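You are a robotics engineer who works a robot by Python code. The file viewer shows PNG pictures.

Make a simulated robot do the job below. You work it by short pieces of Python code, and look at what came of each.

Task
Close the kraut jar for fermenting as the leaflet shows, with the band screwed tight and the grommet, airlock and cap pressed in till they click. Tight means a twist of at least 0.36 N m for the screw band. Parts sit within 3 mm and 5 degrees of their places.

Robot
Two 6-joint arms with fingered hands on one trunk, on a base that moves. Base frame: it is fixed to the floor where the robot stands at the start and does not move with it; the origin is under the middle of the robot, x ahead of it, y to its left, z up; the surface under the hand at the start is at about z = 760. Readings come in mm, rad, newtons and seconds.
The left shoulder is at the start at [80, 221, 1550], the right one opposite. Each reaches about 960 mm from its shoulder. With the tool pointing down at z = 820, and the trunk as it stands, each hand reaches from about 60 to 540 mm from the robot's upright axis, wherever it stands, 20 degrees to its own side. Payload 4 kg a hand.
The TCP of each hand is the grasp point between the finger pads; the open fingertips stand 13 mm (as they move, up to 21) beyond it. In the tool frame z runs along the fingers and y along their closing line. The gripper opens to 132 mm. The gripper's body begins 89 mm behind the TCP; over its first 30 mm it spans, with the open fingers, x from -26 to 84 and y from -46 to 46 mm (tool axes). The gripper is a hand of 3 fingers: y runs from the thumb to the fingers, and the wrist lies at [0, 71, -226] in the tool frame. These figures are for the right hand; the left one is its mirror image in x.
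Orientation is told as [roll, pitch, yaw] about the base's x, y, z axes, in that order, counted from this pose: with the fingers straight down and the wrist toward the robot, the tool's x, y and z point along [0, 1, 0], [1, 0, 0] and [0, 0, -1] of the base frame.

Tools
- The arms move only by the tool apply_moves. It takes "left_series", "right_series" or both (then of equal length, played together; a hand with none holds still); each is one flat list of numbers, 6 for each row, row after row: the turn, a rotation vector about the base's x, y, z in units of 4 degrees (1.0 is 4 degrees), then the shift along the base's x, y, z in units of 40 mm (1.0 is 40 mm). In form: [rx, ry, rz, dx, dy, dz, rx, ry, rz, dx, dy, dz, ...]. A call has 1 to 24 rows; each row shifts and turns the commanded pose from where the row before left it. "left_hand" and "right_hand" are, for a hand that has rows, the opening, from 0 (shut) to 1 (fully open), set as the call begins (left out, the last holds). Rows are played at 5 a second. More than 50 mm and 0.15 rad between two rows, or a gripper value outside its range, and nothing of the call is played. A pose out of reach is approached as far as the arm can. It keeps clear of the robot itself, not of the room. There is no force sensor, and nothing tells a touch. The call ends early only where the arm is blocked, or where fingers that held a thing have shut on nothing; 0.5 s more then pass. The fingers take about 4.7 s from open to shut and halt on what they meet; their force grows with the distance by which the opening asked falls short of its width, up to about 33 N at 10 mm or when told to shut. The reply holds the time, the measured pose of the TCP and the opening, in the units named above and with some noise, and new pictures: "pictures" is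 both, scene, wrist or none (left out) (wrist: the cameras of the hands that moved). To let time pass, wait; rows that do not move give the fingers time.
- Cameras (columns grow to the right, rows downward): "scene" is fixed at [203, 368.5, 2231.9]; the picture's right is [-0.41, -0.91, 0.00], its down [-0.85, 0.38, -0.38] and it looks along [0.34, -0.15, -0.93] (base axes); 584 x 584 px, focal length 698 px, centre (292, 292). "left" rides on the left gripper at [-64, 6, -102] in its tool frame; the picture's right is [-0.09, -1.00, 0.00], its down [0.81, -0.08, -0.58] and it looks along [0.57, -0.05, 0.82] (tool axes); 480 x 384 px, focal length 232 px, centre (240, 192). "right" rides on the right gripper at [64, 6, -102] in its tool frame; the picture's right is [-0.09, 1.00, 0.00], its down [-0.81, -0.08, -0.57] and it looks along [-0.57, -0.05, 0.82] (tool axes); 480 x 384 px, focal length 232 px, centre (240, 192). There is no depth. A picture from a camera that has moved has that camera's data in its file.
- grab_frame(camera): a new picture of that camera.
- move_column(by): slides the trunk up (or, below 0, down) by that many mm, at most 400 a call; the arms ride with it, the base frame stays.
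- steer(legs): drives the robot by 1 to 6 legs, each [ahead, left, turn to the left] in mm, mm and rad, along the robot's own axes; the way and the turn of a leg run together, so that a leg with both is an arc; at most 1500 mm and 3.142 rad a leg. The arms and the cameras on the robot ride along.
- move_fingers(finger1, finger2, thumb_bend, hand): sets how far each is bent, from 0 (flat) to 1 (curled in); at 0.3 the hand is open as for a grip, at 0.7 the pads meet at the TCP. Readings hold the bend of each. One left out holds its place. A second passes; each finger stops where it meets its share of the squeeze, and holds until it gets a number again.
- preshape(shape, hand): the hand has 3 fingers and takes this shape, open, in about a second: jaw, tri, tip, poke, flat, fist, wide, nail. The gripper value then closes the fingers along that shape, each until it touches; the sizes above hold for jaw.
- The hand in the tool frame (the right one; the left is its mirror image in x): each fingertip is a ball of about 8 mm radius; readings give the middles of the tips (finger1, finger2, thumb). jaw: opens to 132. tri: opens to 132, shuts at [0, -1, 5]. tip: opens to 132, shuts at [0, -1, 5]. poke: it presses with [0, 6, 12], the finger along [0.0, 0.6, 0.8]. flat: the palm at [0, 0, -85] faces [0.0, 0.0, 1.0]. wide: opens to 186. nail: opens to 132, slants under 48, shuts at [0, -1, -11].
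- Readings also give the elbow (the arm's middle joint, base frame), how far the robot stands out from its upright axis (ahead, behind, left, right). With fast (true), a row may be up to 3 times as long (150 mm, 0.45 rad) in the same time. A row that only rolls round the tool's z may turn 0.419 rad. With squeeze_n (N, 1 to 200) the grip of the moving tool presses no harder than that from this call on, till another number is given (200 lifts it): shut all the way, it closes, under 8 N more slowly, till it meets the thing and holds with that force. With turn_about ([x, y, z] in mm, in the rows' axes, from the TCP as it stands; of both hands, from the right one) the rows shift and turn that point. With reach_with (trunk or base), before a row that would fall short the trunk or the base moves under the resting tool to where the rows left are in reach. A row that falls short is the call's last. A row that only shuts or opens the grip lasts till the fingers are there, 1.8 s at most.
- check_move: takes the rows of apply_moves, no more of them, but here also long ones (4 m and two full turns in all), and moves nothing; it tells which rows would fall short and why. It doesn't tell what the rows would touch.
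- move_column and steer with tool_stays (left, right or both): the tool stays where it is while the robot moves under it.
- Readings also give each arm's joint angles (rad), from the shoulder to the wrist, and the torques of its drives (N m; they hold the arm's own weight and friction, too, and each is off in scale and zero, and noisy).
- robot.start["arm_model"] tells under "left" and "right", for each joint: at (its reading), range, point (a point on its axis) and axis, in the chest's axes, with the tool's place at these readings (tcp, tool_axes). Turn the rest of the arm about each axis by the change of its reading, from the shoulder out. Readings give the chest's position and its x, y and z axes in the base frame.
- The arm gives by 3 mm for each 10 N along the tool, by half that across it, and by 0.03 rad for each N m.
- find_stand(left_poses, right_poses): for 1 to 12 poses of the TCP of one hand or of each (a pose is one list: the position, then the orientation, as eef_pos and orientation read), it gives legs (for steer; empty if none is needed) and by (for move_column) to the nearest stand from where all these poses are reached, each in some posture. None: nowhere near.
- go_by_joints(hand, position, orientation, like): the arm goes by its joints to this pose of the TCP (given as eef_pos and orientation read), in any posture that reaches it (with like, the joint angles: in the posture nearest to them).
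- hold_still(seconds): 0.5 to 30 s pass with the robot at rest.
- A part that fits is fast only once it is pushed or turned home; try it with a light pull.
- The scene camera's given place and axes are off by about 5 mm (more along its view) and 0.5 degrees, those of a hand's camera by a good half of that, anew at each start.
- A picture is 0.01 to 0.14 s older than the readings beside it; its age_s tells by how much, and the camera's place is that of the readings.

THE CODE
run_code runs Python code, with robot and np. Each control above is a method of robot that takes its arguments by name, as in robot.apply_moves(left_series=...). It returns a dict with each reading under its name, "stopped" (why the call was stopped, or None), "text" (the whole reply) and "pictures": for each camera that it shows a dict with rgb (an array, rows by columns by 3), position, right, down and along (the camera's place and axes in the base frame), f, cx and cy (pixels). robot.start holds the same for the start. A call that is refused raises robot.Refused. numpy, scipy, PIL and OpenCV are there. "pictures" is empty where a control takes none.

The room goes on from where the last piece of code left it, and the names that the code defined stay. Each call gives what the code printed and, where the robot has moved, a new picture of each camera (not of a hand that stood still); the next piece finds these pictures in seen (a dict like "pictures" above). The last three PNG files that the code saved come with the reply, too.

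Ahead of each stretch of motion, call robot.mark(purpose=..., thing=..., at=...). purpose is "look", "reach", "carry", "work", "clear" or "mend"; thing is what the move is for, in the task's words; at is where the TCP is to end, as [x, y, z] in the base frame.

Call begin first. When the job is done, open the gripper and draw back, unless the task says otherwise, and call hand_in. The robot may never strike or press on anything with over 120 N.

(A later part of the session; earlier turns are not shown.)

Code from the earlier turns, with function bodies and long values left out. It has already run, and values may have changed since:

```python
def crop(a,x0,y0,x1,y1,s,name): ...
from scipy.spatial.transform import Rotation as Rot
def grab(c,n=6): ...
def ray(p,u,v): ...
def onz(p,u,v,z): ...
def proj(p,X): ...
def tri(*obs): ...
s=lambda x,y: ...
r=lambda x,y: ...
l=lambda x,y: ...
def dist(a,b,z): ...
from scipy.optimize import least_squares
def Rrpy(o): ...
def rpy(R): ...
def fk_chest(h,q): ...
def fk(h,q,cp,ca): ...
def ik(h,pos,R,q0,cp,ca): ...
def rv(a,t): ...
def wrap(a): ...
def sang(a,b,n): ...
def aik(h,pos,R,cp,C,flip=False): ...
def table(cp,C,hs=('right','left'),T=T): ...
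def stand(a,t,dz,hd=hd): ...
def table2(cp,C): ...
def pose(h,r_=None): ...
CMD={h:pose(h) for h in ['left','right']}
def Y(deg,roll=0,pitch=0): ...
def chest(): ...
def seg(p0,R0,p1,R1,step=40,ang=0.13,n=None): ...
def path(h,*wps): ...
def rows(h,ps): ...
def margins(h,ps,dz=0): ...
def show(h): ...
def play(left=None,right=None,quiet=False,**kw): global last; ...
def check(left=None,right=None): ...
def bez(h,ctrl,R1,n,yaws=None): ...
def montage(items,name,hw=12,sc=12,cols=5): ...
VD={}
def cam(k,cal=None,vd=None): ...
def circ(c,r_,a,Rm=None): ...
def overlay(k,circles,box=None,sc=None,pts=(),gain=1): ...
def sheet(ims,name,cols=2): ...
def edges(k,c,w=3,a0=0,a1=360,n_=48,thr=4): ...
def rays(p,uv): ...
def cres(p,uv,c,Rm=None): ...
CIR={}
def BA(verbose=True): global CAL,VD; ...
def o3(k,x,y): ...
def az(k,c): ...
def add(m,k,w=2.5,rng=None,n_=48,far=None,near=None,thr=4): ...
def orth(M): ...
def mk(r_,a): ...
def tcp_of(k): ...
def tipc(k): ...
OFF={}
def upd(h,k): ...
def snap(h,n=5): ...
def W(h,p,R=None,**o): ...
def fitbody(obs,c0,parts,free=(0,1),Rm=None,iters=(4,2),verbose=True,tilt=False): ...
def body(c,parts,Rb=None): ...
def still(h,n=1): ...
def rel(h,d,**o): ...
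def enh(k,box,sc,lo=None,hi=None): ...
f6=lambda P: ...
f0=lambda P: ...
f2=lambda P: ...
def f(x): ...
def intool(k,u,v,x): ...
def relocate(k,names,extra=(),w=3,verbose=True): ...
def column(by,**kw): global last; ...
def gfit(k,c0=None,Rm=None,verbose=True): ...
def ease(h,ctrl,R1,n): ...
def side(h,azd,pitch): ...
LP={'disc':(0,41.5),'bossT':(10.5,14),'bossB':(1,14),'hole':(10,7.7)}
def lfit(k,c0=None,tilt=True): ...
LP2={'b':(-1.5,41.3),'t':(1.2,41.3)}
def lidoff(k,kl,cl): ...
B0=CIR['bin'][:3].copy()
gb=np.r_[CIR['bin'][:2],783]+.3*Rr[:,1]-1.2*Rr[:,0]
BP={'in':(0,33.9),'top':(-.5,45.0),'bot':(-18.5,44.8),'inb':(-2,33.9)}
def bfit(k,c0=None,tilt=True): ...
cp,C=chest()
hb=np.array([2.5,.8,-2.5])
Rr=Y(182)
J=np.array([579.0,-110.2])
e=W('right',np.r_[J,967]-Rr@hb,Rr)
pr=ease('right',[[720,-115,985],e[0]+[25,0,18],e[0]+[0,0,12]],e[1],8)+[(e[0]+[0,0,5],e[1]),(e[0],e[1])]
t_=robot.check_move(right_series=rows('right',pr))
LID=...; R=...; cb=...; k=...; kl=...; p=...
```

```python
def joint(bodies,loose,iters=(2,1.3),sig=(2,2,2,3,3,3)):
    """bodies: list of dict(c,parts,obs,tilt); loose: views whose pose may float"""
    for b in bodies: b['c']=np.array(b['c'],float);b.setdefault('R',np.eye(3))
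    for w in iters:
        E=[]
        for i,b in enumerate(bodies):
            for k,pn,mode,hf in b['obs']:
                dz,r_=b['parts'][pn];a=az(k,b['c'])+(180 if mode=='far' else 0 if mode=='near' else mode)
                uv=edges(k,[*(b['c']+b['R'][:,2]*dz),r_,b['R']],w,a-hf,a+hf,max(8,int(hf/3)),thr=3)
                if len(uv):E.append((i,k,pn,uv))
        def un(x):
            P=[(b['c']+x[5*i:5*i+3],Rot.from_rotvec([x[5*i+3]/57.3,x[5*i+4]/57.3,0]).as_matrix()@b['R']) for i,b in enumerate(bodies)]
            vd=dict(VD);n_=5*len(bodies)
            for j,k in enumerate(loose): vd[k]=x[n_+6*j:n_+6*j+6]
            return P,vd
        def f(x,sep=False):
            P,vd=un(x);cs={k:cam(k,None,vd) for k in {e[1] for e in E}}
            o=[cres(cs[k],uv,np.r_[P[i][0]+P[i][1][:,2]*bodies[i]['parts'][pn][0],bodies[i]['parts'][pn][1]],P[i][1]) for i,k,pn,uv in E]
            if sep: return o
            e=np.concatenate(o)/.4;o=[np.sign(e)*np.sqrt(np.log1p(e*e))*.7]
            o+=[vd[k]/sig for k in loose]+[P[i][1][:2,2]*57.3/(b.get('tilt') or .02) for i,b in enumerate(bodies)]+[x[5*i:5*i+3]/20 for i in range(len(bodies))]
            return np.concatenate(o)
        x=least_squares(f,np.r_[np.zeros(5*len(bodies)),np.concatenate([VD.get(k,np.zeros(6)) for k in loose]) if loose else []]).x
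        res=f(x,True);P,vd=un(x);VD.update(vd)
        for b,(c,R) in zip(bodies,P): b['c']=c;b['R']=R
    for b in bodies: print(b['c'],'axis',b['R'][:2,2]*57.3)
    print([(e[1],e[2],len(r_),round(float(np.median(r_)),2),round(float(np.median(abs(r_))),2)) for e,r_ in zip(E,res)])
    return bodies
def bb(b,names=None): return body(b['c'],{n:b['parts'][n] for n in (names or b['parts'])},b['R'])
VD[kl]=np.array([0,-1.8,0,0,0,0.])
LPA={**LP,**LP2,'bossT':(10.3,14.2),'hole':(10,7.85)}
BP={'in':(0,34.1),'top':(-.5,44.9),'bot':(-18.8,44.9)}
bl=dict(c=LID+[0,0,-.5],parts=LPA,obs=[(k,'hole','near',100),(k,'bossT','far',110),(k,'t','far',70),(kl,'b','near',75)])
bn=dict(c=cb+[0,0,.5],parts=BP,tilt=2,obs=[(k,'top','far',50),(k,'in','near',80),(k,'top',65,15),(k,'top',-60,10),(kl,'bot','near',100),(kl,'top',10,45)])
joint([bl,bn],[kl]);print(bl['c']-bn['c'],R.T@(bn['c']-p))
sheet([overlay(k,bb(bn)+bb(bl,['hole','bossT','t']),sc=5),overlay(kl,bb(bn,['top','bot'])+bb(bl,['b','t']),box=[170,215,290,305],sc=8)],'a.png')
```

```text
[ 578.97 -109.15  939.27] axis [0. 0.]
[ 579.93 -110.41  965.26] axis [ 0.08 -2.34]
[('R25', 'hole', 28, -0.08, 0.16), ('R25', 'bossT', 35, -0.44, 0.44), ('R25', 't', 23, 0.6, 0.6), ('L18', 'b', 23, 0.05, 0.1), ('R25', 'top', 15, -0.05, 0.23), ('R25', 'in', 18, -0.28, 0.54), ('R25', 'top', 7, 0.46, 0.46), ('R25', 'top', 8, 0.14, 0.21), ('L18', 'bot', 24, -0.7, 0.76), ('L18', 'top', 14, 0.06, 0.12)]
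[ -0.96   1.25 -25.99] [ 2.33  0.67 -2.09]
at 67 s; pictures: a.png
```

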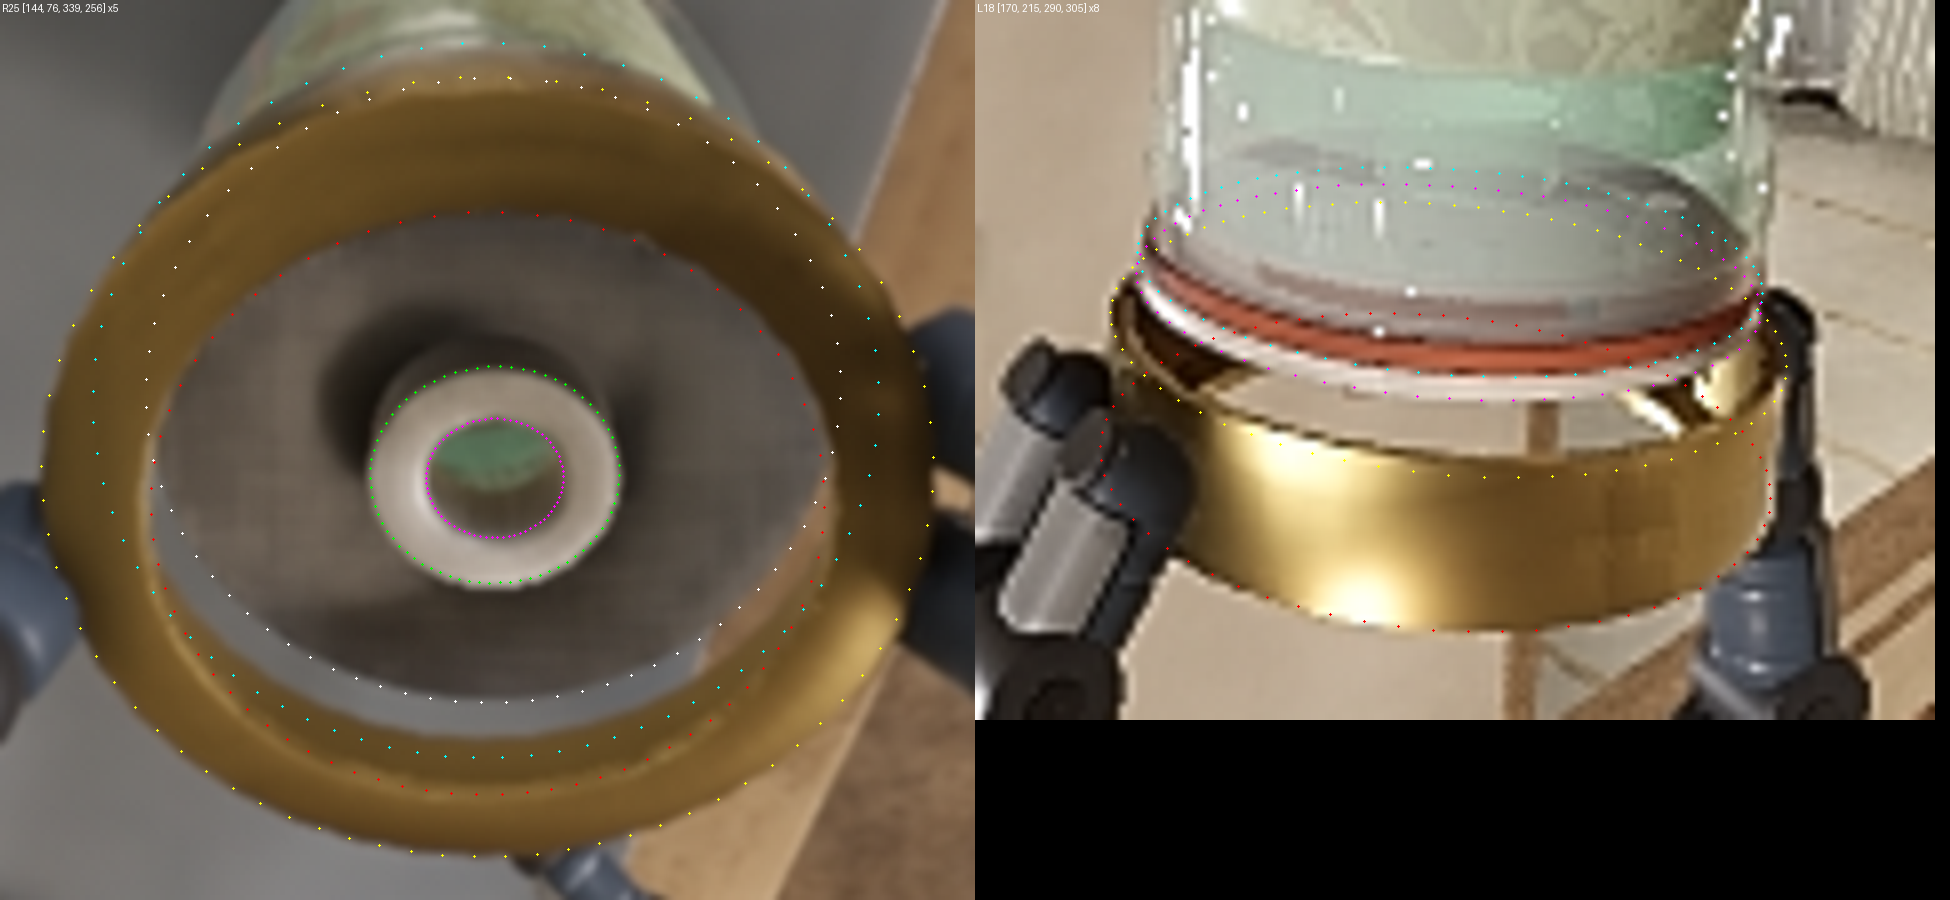

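```python
LID=bl['c'].copy();c=CMD['right'][0]
play(right=path('right',(c+[-1,1.25,-2],None,dict(n=2)),(c+[-1,1.25,-15],None,dict(n=4))))
def bandstate(side_=True):
    global k,kl,p,R,bl,bn
    k=snap('right');p,R=tcp_of(k)
    bl=dict(c=LID,parts=LPA,obs=[(k,'hole','near',100),(k,'bossT','far',110)])
    bl['c']=fitbody(bl['obs'],LID,LPA,iters=(5,2),verbose=False);bl['R']=np.eye(3)
    cb,Rb=bfit(k);print('lid',bl['c'],'band-lid',cb-bl['c'])
    ims=[overlay(k,body(cb,BP,Rb)+bb(bl,['hole','bossT']),sc=4)]
    if side_:
        kl=snap('left');VD[kl]=VD['L18'];ims.append(overlay(kl,body(cb,BP)[1:]+bb(bl,['t']),box=[170,205,290,295],sc=8))
    sheet(ims,'a.png')
bandstate()
```

```text
right t 68.7 pos [ 579.6 -106.8  951.5] err [-5.62  5.48  2.99] rot err deg [-0.07  0.32 -0.03] yaw -177.8 w 81.0 stopped None chest z 1579.1
   tips [[13.1, 50.1, 5.6], [-12.0, 49.7, 5.1], [-0.3, -50.0, 3.5]] bend [0.45, 0.45, 0.46] q [-0.464, -0.084, 0.0, 1.691, -0.143, -0.922, -2.913] tau [0.22, 7.16, 0.21, 5.4, -0.12, 0.13, 0.36]
R26 est [ 579.42 -107.1   951.03] rpy [  -0.18   -0.06 -177.83] off [-5.8   5.18  2.52] cam-tcp [-0.36 -0.6  -0.93]
fit [ 578.72 -109.55  952.78] axis [-0.41 -0.77] [('R26', 'top', 15, -0.08, 0.18), ('R26', 'in', 30, -0.28, 0.39), ('R26', 'top', 8, 0.52, 0.52), ('R26', 'top', 8, 0.21, 0.21)]
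R26 in tool [ 2.12  0.61 -2.22] [0.52 0.44]
lid [ 578.86 -109.12  939.27] band-lid [-0.14 -0.43 13.51]
L19 est [519.15  -6.13 863.88] rpy [  60.01    0.11 -150.38] off [-5.18  1.38  2.89] cam-tcp [ 0.3  -0.25  0.37]
at 69 s; pictures: scene, right, a.png
```

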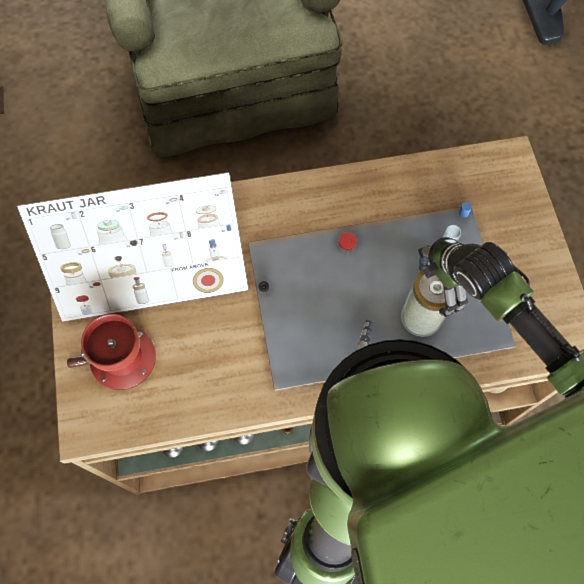

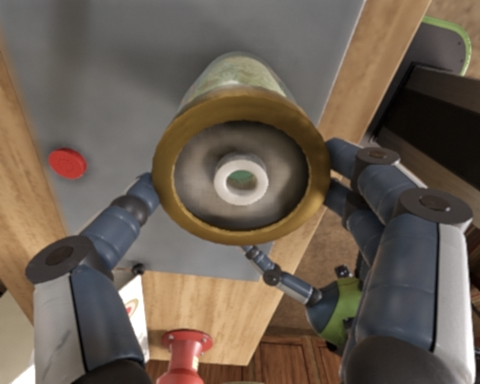

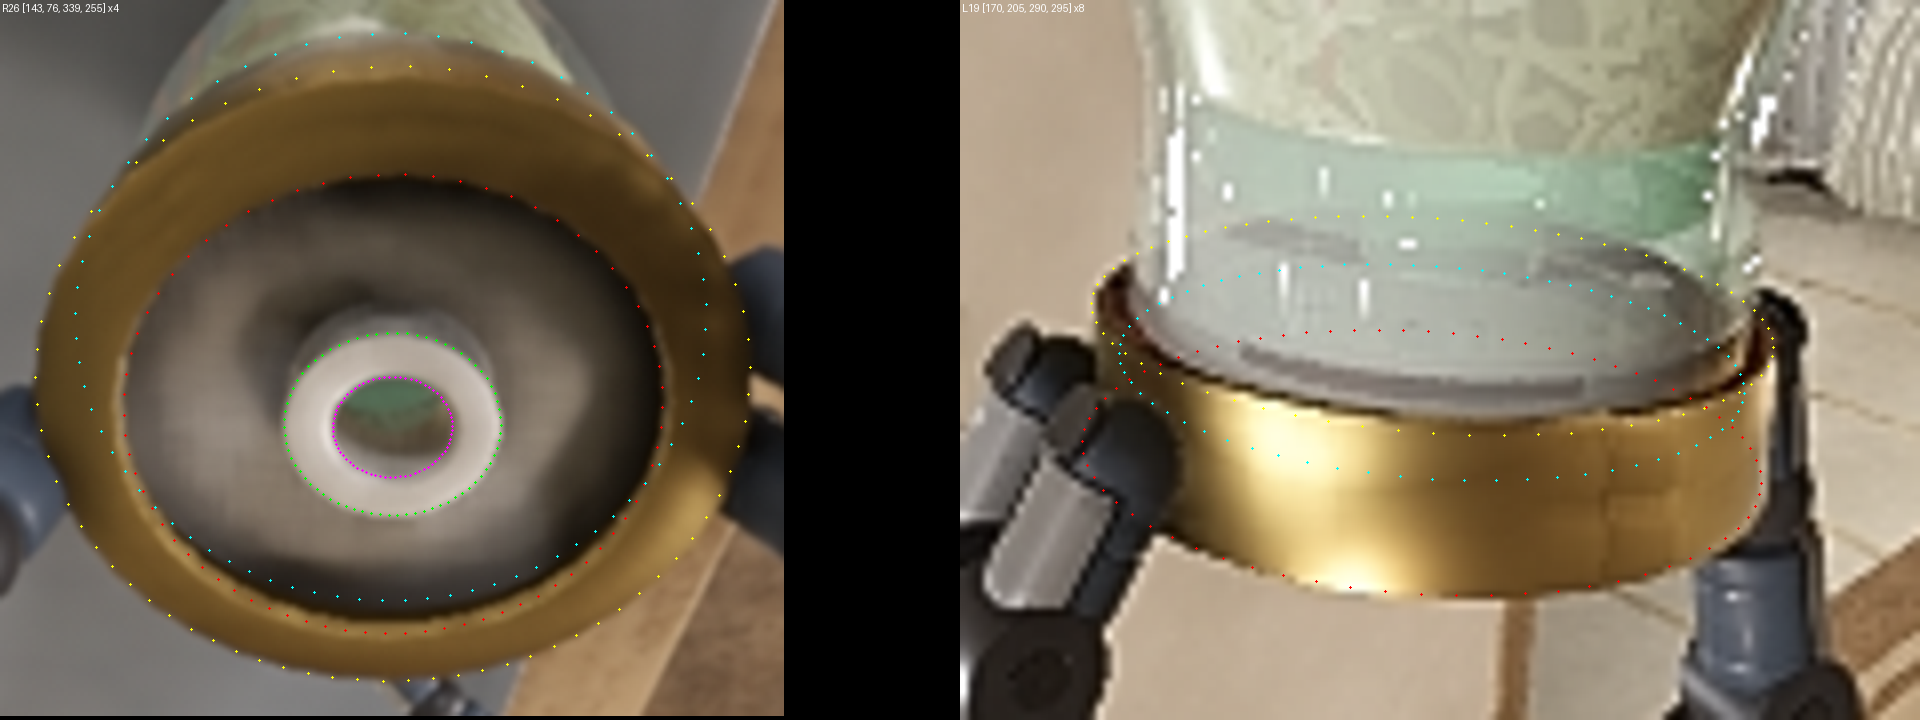

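```python
play(right=rel('right',[0,.2,-6],n=3))
bandstate()
```

```text
right t 69.6 pos [ 580.8 -106.7  948.1] err [-4.42  5.38  5.59] rot err deg [-0.02  0.49 -0.03] yaw -177.8 w 80.8 stopped None chest z 1580.2
   tips [[11.9, 48.4, 4.6], [-11.4, 48.9, 4.7], [-0.3, -50.0, 3.5]] bend [0.45, 0.46, 0.46] q [-0.464, -0.077, 0.0, 1.676, -0.141, -0.916, -2.911] tau [0.49, 4.11, 0.12, 2.2, 0.29, -0.31, 0.36]
R27 est [ 580.21 -106.65  948.47] rpy [  -0.21   -0.25 -177.82] off [-5.01  5.43  5.96] cam-tcp [-1.19  0.09  0.75]
fit [ 579.5  -108.87  953.69] axis [0.4  2.53] [('R27', 'top', 16, -0.01, 0.1), ('R27', 'in', 17, 0.22, 0.6), ('R27', 'top', 8, -0.06, 0.35), ('R27', 'top', 8, -0.24, 0.34)]
R27 in tool [ 2.24  0.22 -4.85] [-2.75 -0.28]
lid [ 578.29 -107.54  939.27] band-lid [ 1.22 -1.33 14.42]
L20 est [518.2   -7.05 864.05] rpy [  60.      0.11 -150.35] off [-6.13  0.46  3.06] cam-tcp [-0.2   0.91  0.1 ]
at 70 s; pictures: scene, right, a.png
```

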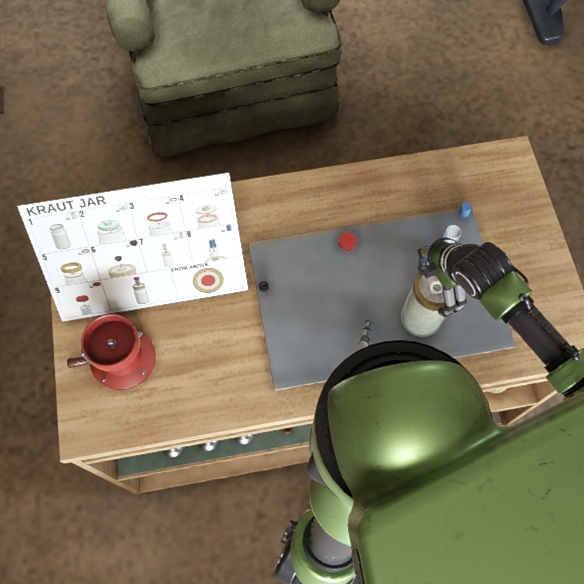

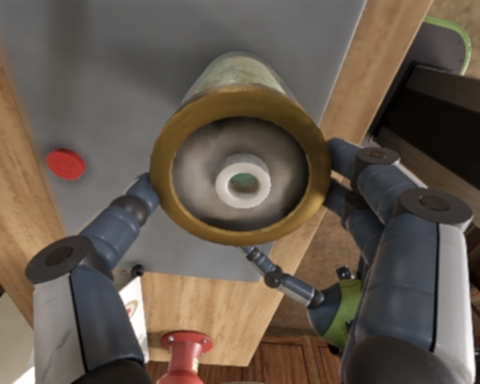

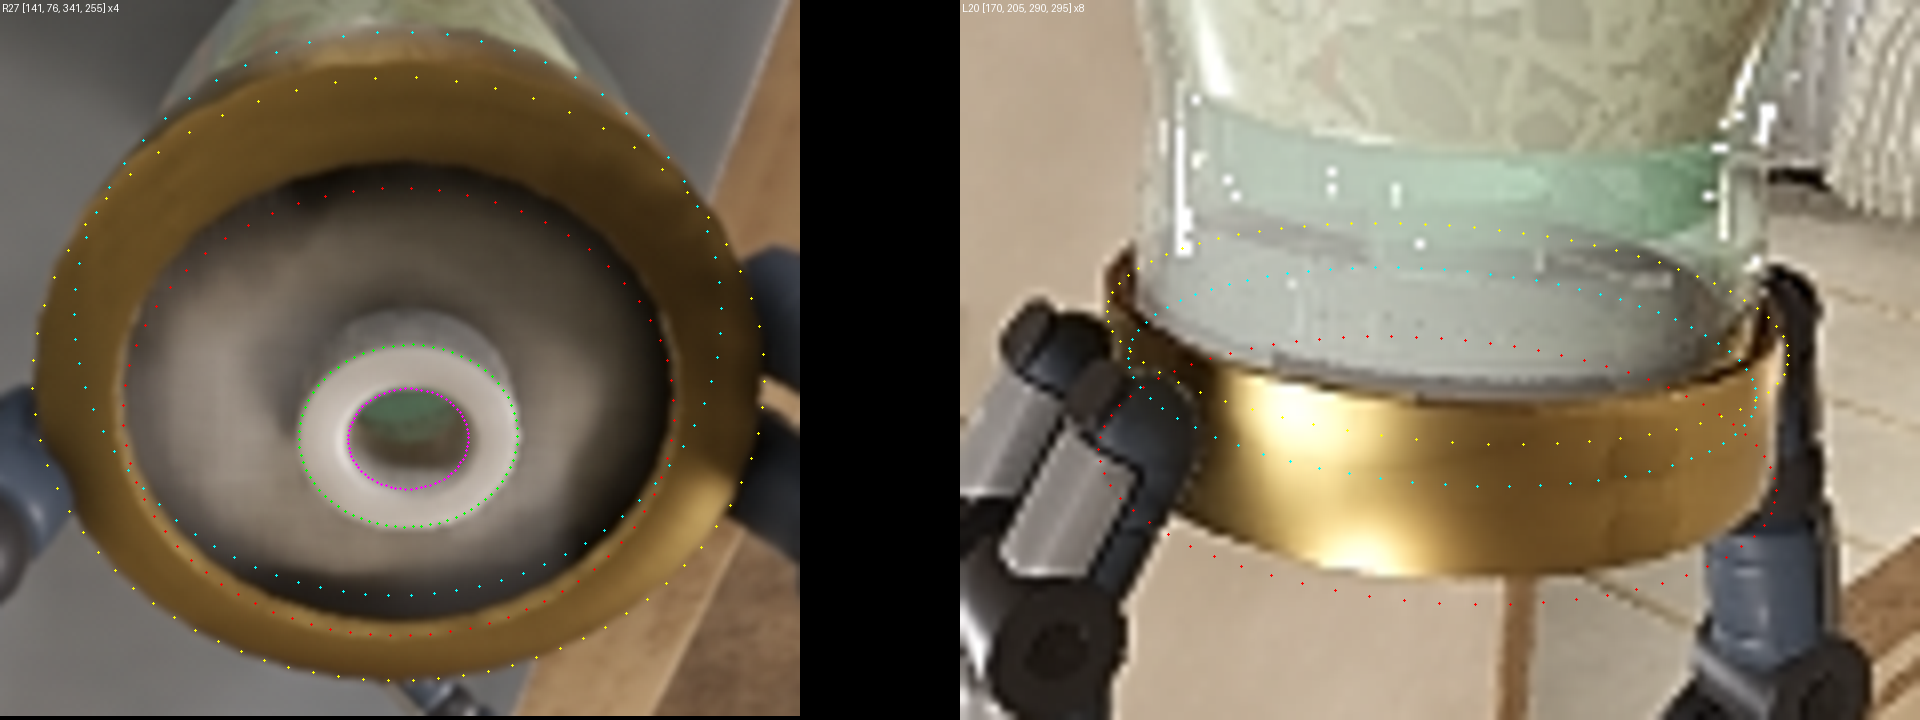

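```python
BP={'in':(0,34.2),'top':(-.5,44.9),'bot':(-19.6,44.9),'inb':(-3,34.2)}
def bandjoint(k,kl,c0,iters=(6,3,1.5)):
    obs=[(k,'top','far',50),(k,'in','near',80),(k,'top',65,15),(k,'top',-60,10),(k,'inb','far',50)]
    bn=dict(c=c0,parts=BP,tilt=3,obs=obs)
    bl=dict(c=LID,parts=LPA,obs=[(k,'hole','near',100),(k,'bossT','far',110)])
    joint([bl,bn],[],iters=iters);print('band-lid',bn['c']-bl['c']);return bl,bn
ims=[]
for k_,kl_,c0 in [('R26','L19',[578.7,-109.5,952.8]),('R27','L20',[579.3,-109.8,950.5])]:
    bl,bn=bandjoint(k_,kl_,c0);p,R=tcp_of(k_);print(R.T@(bn['c']-p))
    ims+=[overlay(k_,bb(bn)+bb(bl,['hole','bossT']),box=[140,70,345,260],sc=4),overlay(kl_,bb(bn,['top','bot']),box=[170,205,290,295],sc=8)]
sheet(ims,'a.png')
```

```text
[ 578.74 -110.07  940.71] axis [-0. -0.]
[ 578.69 -109.46  952.96] axis [-0.5 -0.8]
[('R26', 'hole', 33, -0.19, 0.19), ('R26', 'bossT', 36, 0.1, 0.2), ('R26', 'top', 15, 0.34, 0.34), ('R26', 'in', 26, -0.28, 0.33), ('R26', 'top', 8, 0.46, 0.46), ('R26', 'top', 8, 0.14, 0.14), ('R26', 'inb', 16, -0.56, 0.56)]
band-lid [-0.05  0.62 12.24]
[ 2.02  0.63 -2.4 ]
[ 578.15 -109.04  941.52] axis [-0. -0.]
[ 579.46 -110.37  952.18] axis [-0.04 -1.84]
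[('R27', 'hole', 31, -0.13, 0.18), ('R27', 'bossT', 36, 0.08, 0.22), ('R27', 'top', 15, 0.3, 0.3), ('R27', 'in', 26, -0.24, 0.31), ('R27', 'top', 8, 0.49, 0.49), ('R27', 'top', 8, 0.2, 0.2), ('R27', 'inb', 16, -0.71, 0.71)]
band-lid [ 1.31 -1.33 10.66]
[ 3.74  0.31 -3.34]
at 70 s; pictures: a.png
```

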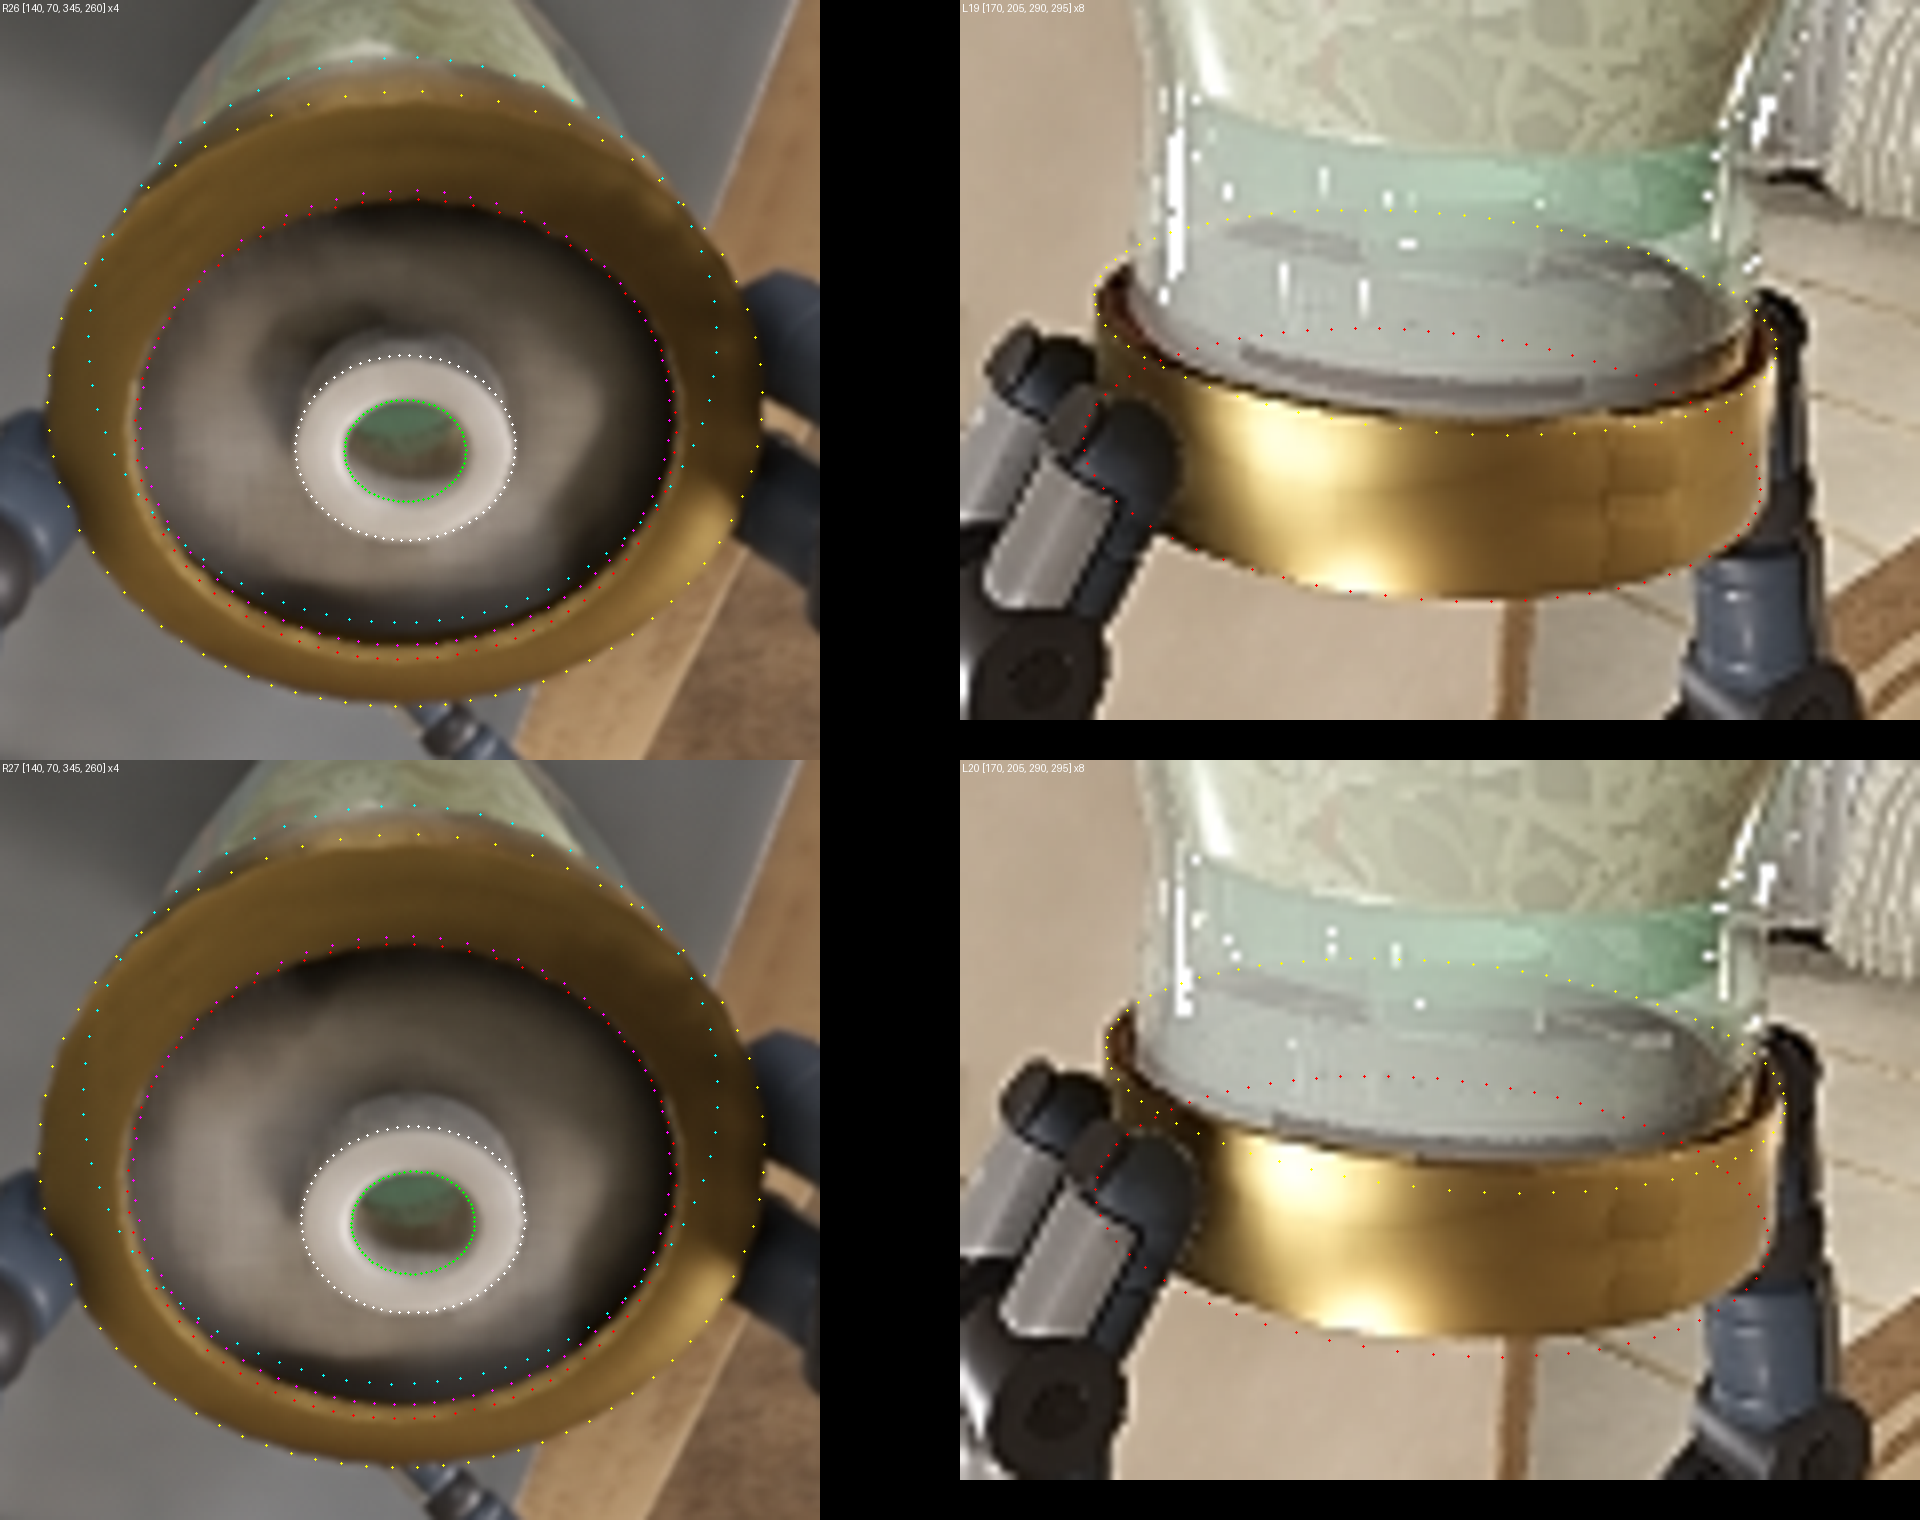

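```python
J=np.array([579.3,-110.2]);gj=np.r_[J,818]-3.5*np.array([.5,-.866,0])
robot.mark(purpose='reach',thing='kraut jar',at=list(gj))
OFF['left']=np.array([-5.3,1.2,3.0])
e=W('left',gj);pl=ease('left',[W('left',[545,-51,828])[0],e[0]],CMD['left'][1],6);print(margins('left',pl))
t_=robot.check_move(left_series=rows('left',pl));print(t_['text'])
if 'every row is in reach' in t_['text']:
    play(left=pl,left_hand=0.82)
    kl=snap('left')
    sheet([overlay(kl,[[*J,771,46],[*J,820,46],[*J,870,46]]+tipc(kl),box=[0,0,480,384],sc=3)],'a.png')
```

```text
[0.84 0.78 0.66 0.54 0.41 0.31]
every row is in reach
left fingertips at the last pose, as now bent (base frame): [[513.0, -143.0, 805.0], [519.0, -153.0, 826.0], [645.0, -73.0, 816.0]]
left t 71.3 pos [ 577.2 -107.9  819.7] err [-5.65  0.47  4.7 ] rot err deg [-0.04  0.13 -0.21] yaw -150.3 w 107.6 stopped None chest z 1579.6
   tips [[-11.7, 61.4, 5.6], [11.5, 62.0, 4.7], [-0.6, -62.4, 3.7]] bend [0.38, 0.38, 0.38] q [-0.73, 0.031, 0.0, 0.733, -1.974, -0.696, 0.456] tau [1.28, 7.71, 0.45, 4.51, -0.12, -0.39, -0.06]
L21 est [ 577.28 -106.99  819.47] rpy [  60.03    0.16 -150.3 ] off [-5.57  1.38  4.47] cam-tcp [ 0.17  1.82 -0.46]
at 71 s; pictures: scene, left, a.png
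```

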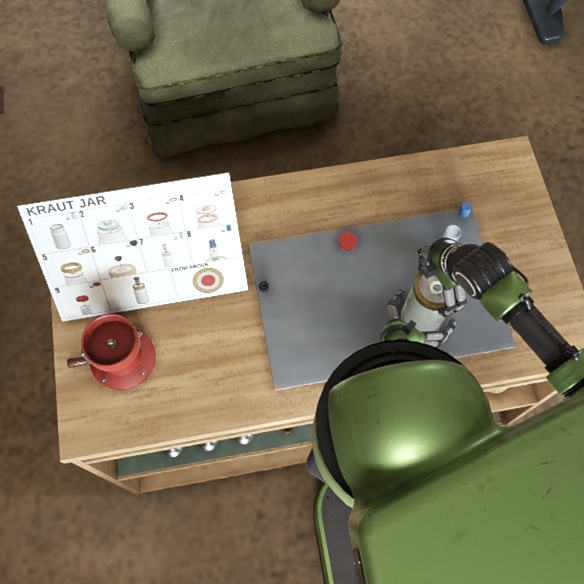

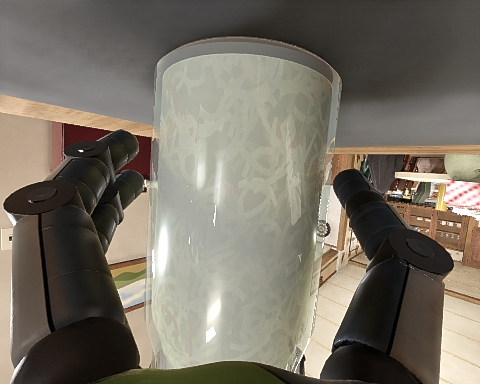

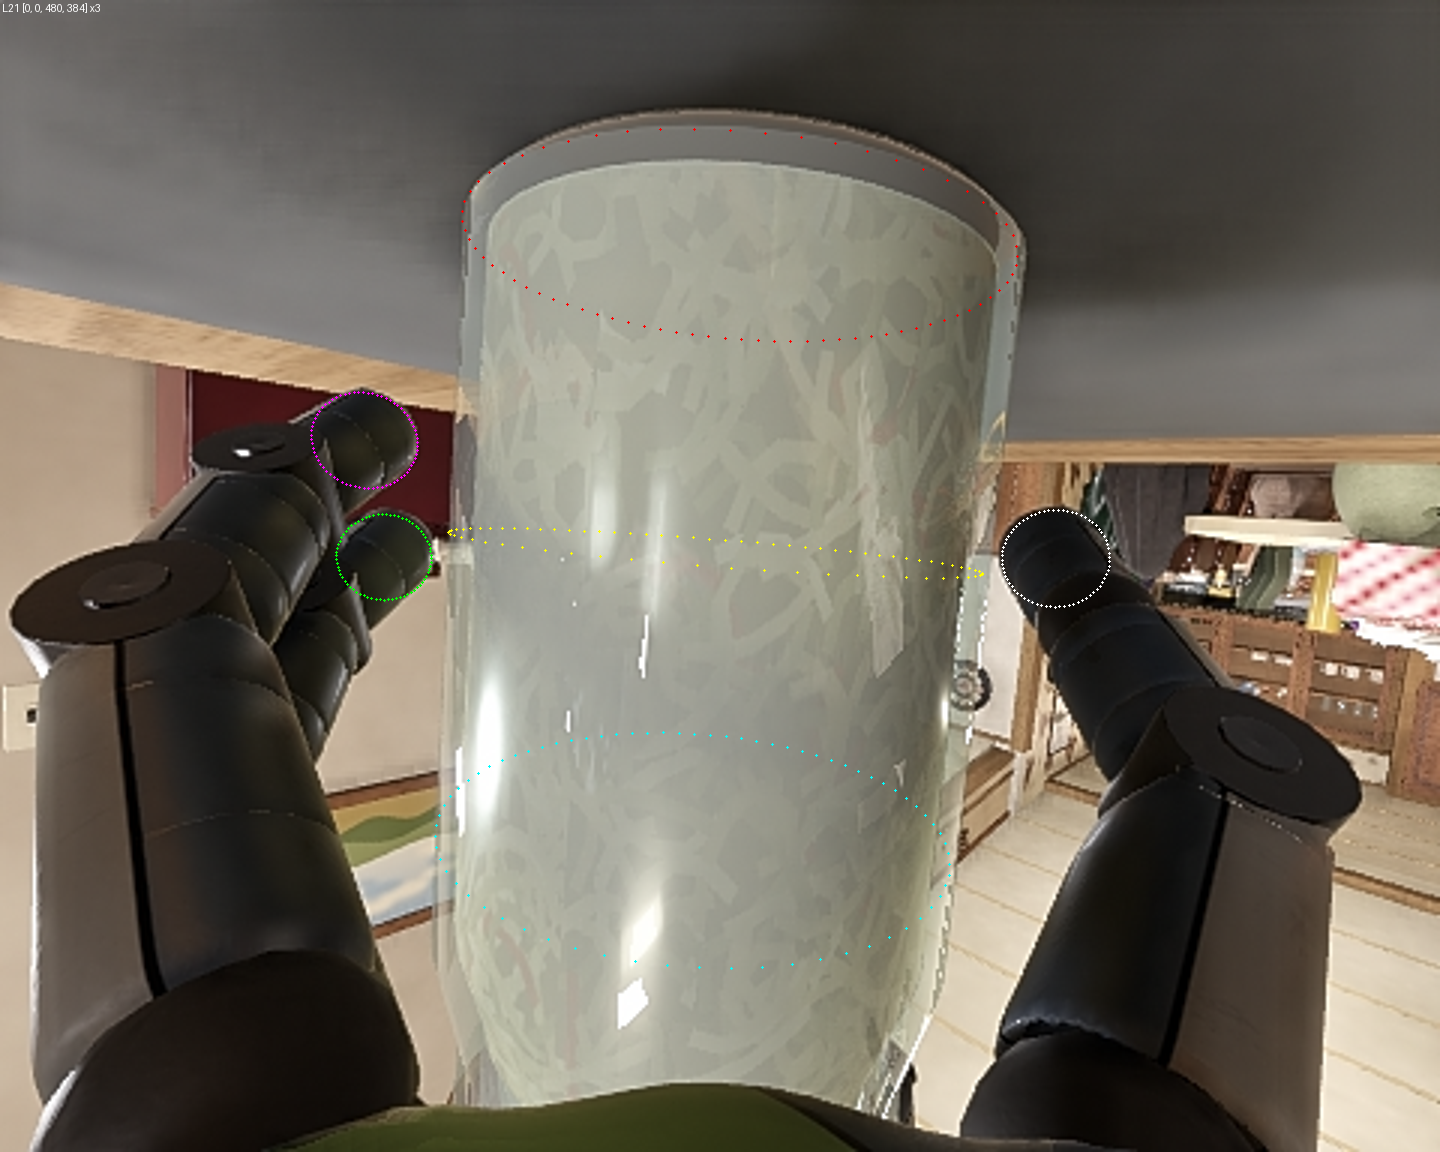

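```python
play(left=still('left',1),left_hand=0.4,squeeze_n=28)
kl=snap('left');KL0=kl;k=snap('right');bl,bn=bandjoint(k,None,bn['c'],iters=(4,2,1.5));p,R=tcp_of(k);hb=R.T@(bn['c']-p);print(hb)
def turn(h,deg,off,dz=0,n=None,dxy=(0,0)):
    p0,R0_=CMD[h];c=p0+R0_@np.array([off[0],off[1],0]);n=n or int(np.ceil(abs(deg)/8.4));out=[]
    for i in range(1,n+1):
        Q=rv([0,0,1],np.radians(deg)*i/n);out.append((c+Q@(p0-c)+np.array([*dxy,dz])*i/n,Q@R0_))
    return out
pr=turn('right',-118,hb,dz=-0.8);print(margins('right',pr).min())
t_=robot.check_move(right_series=rows('right',pr));print(t_['text'])
if 'every row is in reach' in t_['text']:
    robot.mark(purpose='work',thing='screw band',at=[580,-110,946])
    play(right=pr,squeeze_n=16);show('left')
    k=snap('right');kl=snap('left');bl,bn=bandjoint(k,None,bn['c']-[0,0,1.5]);p,R=tcp_of(k);print(R.T@(bn['c']-p))
    sheet([overlay(k,bb(bn)+bb(bl,['hole','bossT']),box=[140,70,345,260],sc=5)],'a.png')
    sheet([overlay(k_,[],box=[130,20,360,300],sc=3) for k_ in ['L21',KL0,kl]],'b.png',3)
```

```text
left t 72.5 pos [ 577.2 -107.9  819.4] err [-5.65  0.47  4.4 ] rot err deg [-0.04  0.13 -0.39] yaw -150.5 w 82.2 stopped None chest z 1579.5
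   tips [[-11.8, 50.2, 4.6], [11.5, 49.9, 5.1], [0.2, -51.1, 3.1]] bend [0.44, 0.45, 0.47] q [-0.726, 0.031, 0.0, 0.735, -1.977, -0.689, 0.456] tau [0.77, 6.98, 0.41, 4.35, -0.28, -0.19, 0.03]
L22 est [ 577.3  -107.85  819.62] rpy [  59.96    0.07 -150.52] off [-5.55  0.52  4.62] cam-tcp [0.19 0.11 0.44]
R28 est [ 580.45 -107.14  948.07] rpy [  -0.12   -0.17 -177.81] off [-4.77  4.94  5.56] cam-tcp [-0.5  -0.68  0.34]
[ 578.53 -110.28  941.65] axis [-0. -0.]
[ 579.96 -111.17  951.73] axis [ 0.3  -2.14]
[('R28', 'hole', 33, -0.09, 0.1), ('R28', 'bossT', 36, 0.09, 0.21), ('R28', 'top', 15, 0.56, 0.56), ('R28', 'in', 26, -0.36, 0.42), ('R28', 'top', 8, 0.2, 0.25), ('R28', 'top', 8, 0.34, 0.34), ('R28', 'inb', 16, -0.43, 0.43)]
band-lid [ 1.42 -0.88 10.08]
[ 3.66  0.39 -3.49]
0.050913747580628055
every row is in reach
right fingertips at the last pose, as now bent (base frame): [[592.0, -63.0, 938.0], [613.0, -74.0, 938.0], [559.0, -157.0, 939.0]]
right t 76.0 pos [ 580.9 -111.5  946.1] err [-7.19  6.21  4.39] rot err deg [ 0.29 -0.14  0.5 ] yaw 64.7 w 80.8 stopped None chest z 1578.9
   tips [[12.3, 50.1, 4.9], [-11.4, 48.9, 4.7], [-0.3, -50.0, 3.5]] bend [0.45, 0.46, 0.46] q [-0.548, 0.236, 0.0, 1.295, -0.541, -1.984, -0.93] tau [2.61, 10.09, 0.23, 2.91, -0.78, 0.13, 0.67]
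left t 76.0 pos [ 576.9 -107.9  819.5] err [-5.95  0.47  4.5 ] rot err deg [-0.1   0.23 -0.39] yaw -150.5 w 82.4 stopped None chest z 1578.9
   tips [[-11.8, 50.2, 4.6], [11.5, 49.9, 5.1], [0.2, -51.1, 3.1]] bend [0.44, 0.45, 0.47] q [-0.728, 0.031, 0.0, 0.735, -1.976, -0.691, 0.454] tau [1.08, 6.71, 0.41, 4.13, -0.24, -0.31, -0.03]
R29 est [ 581.41 -112.26  946.42] rpy [-0.12 -0.14 64.61] off [-6.68  5.45  4.71] cam-tcp [ 1.02 -1.51  0.65]
L23 est [ 576.97 -107.83  819.7 ] rpy [  59.97   -0.01 -150.51] off [-5.88  0.54  4.7 ] cam-tcp [0.14 0.14 0.39]
[ 577.96 -110.19  941.38] axis [-0.  0.]
[ 578.46 -110.83  951.  ] axis [-1.13  0.87]
[('R29', 'hole', 33, -0.21, 0.22), ('R29', 'bossT', 34, 0.09, 0.22), ('R29', 'top', 14, 0.39, 0.39), ('R29', 'in', 24, -0.09, 0.19), ('R29', 'top', 6, 0.22, 0.29), ('R29', 'top', 8, 0.39, 0.4), ('R29', 'inb', 14, -0.49, 0.49)]
band-lid [ 0.5  -0.65  9.62]
[ 4.06  0.49 -4.25]
at 76 s; pictures: scene, right, left, a.png
```

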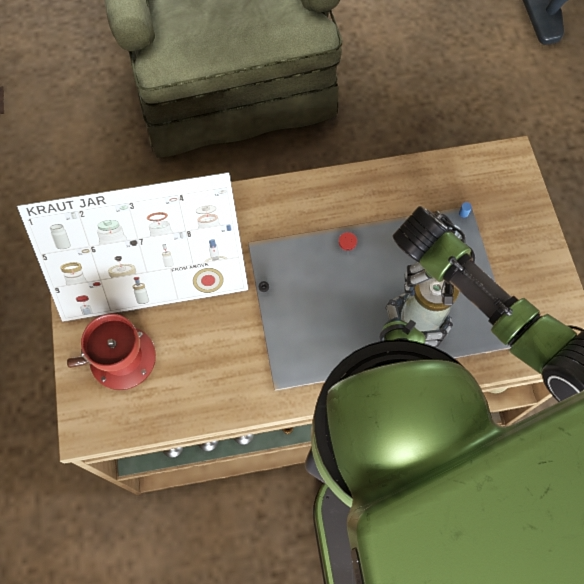

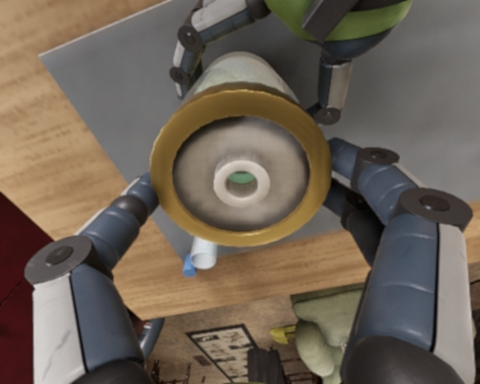

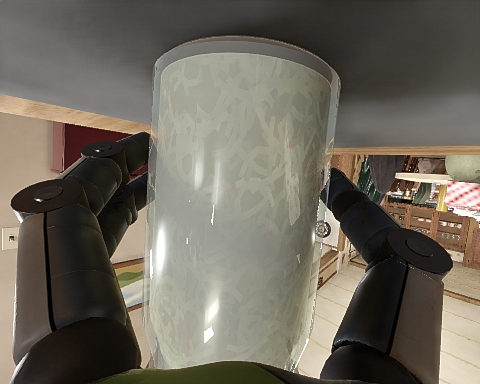

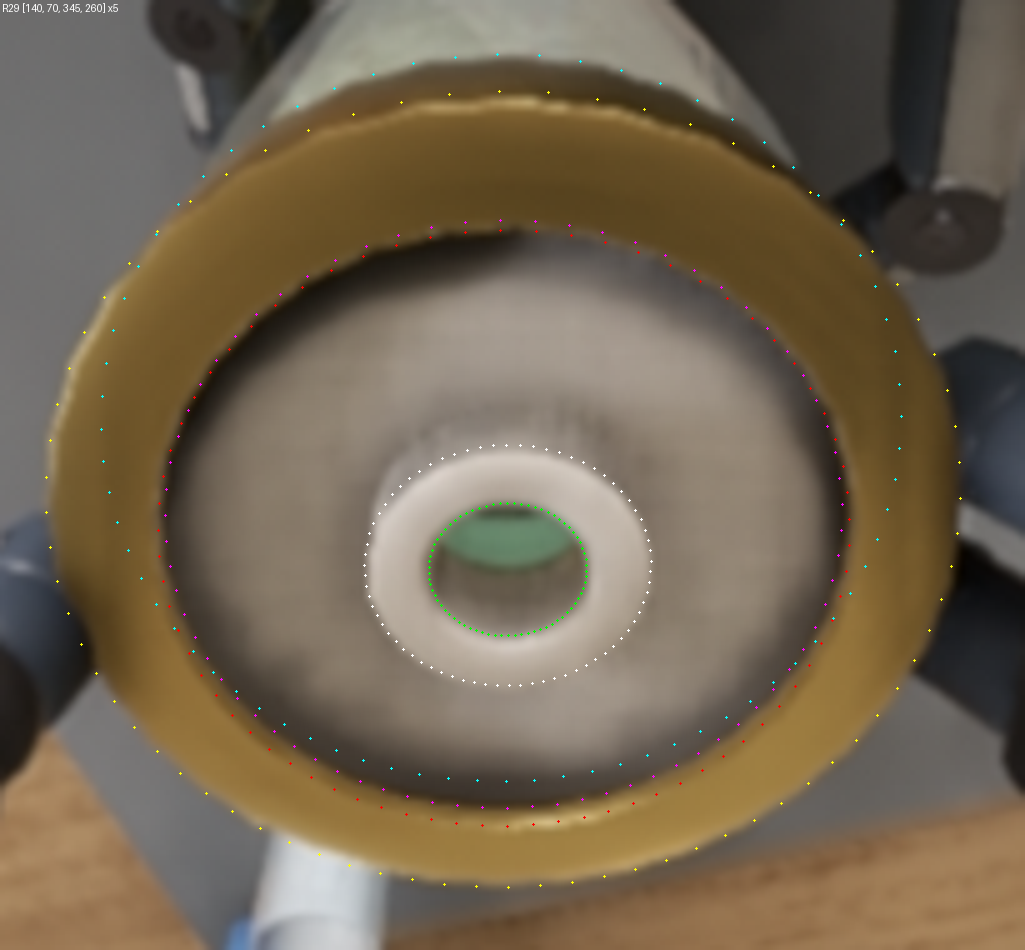

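```python
def roll(h,deg,n,p0=None):
    p,R=CMD[h];p=p if p0 is None else p0
    return [(p,rv([0,0,1],np.radians(deg)*i/n)@R) for i in range(1,n+1)]
def bandlook():
    global k,kl,bl,bn,p,R
    k=snap('right');kl=snap('left');p,R=tcp_of(k);bl,bn=bandjoint(k,None,bn['c']-[0,0,.7]);print('band in tool',R.T@(bn['c']-p))
    return overlay(k,bb(bn)+bb(bl,['hole','bossT']),box=[130,70,355,260],sc=4)
# true axis about (578.6,-110.4); free-air offset of this arm here about (-6,5.3,2)
cen=np.array([578.8+6.0,-110.4-5.3,946.5-2.0])
print(CMD['right'][0],cen)
play(right=still('right',2)+[(cen,CMD['right'][1])]+roll('right',118,5,cen),right_hand=0.77)
im=bandlook();sheet([im],'a.png')
```

```text
[ 588.09 -117.71  941.71] [ 584.8 -115.7  944.5]
right t 79.1 pos [ 577.3 -110.6  947. ] err [-7.5  5.1  2.5] rot err deg [ 0.01 -0.2  -0.15] yaw -178.0 w 100.5 stopped None chest z 1579.9
   tips [[12.1, 58.9, 4.9], [-12.2, 58.7, 4.9], [0.3, -59.3, 3.7]] bend [0.39, 0.39, 0.4] q [-0.459, -0.091, 0.0, 1.684, -0.145, -0.901, -2.911] tau [0.75, 7.42, 0.21, 7.07, -0.12, 0.59, 0.25]
R30 est [ 577.62 -110.39  947.25] rpy [  -0.15    0.39 -177.99] off [-7.18  5.31  2.75] cam-tcp [0.65 0.43 0.49]
L24 est [ 577.03 -107.64  819.94] rpy [  59.99    0.01 -150.42] off [-5.82  0.73  4.94] cam-tcp [0.46 0.32 1.07]
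[ 577.62 -109.37  941.89] axis [-0. -0.]
[ 578.56 -110.16  950.31] axis [ 0.57 -2.04]
[('R30', 'hole', 33, -0.1, 0.11), ('R30', 'bossT', 36, 0.1, 0.21), ('R30', 'top', 16, 0.53, 0.53), ('R30', 'in', 26, -0.3, 0.41), ('R30', 'top', 8, 0.34, 0.34), ('R30', 'top', 7, 0.08, 0.08), ('R30', 'inb', 16, -0.42, 0.42)]
band-lid [ 0.94 -0.79  8.41]
band in tool [ 0.   -0.63 -2.81]
at 79 s; pictures: scene, right, a.png
```

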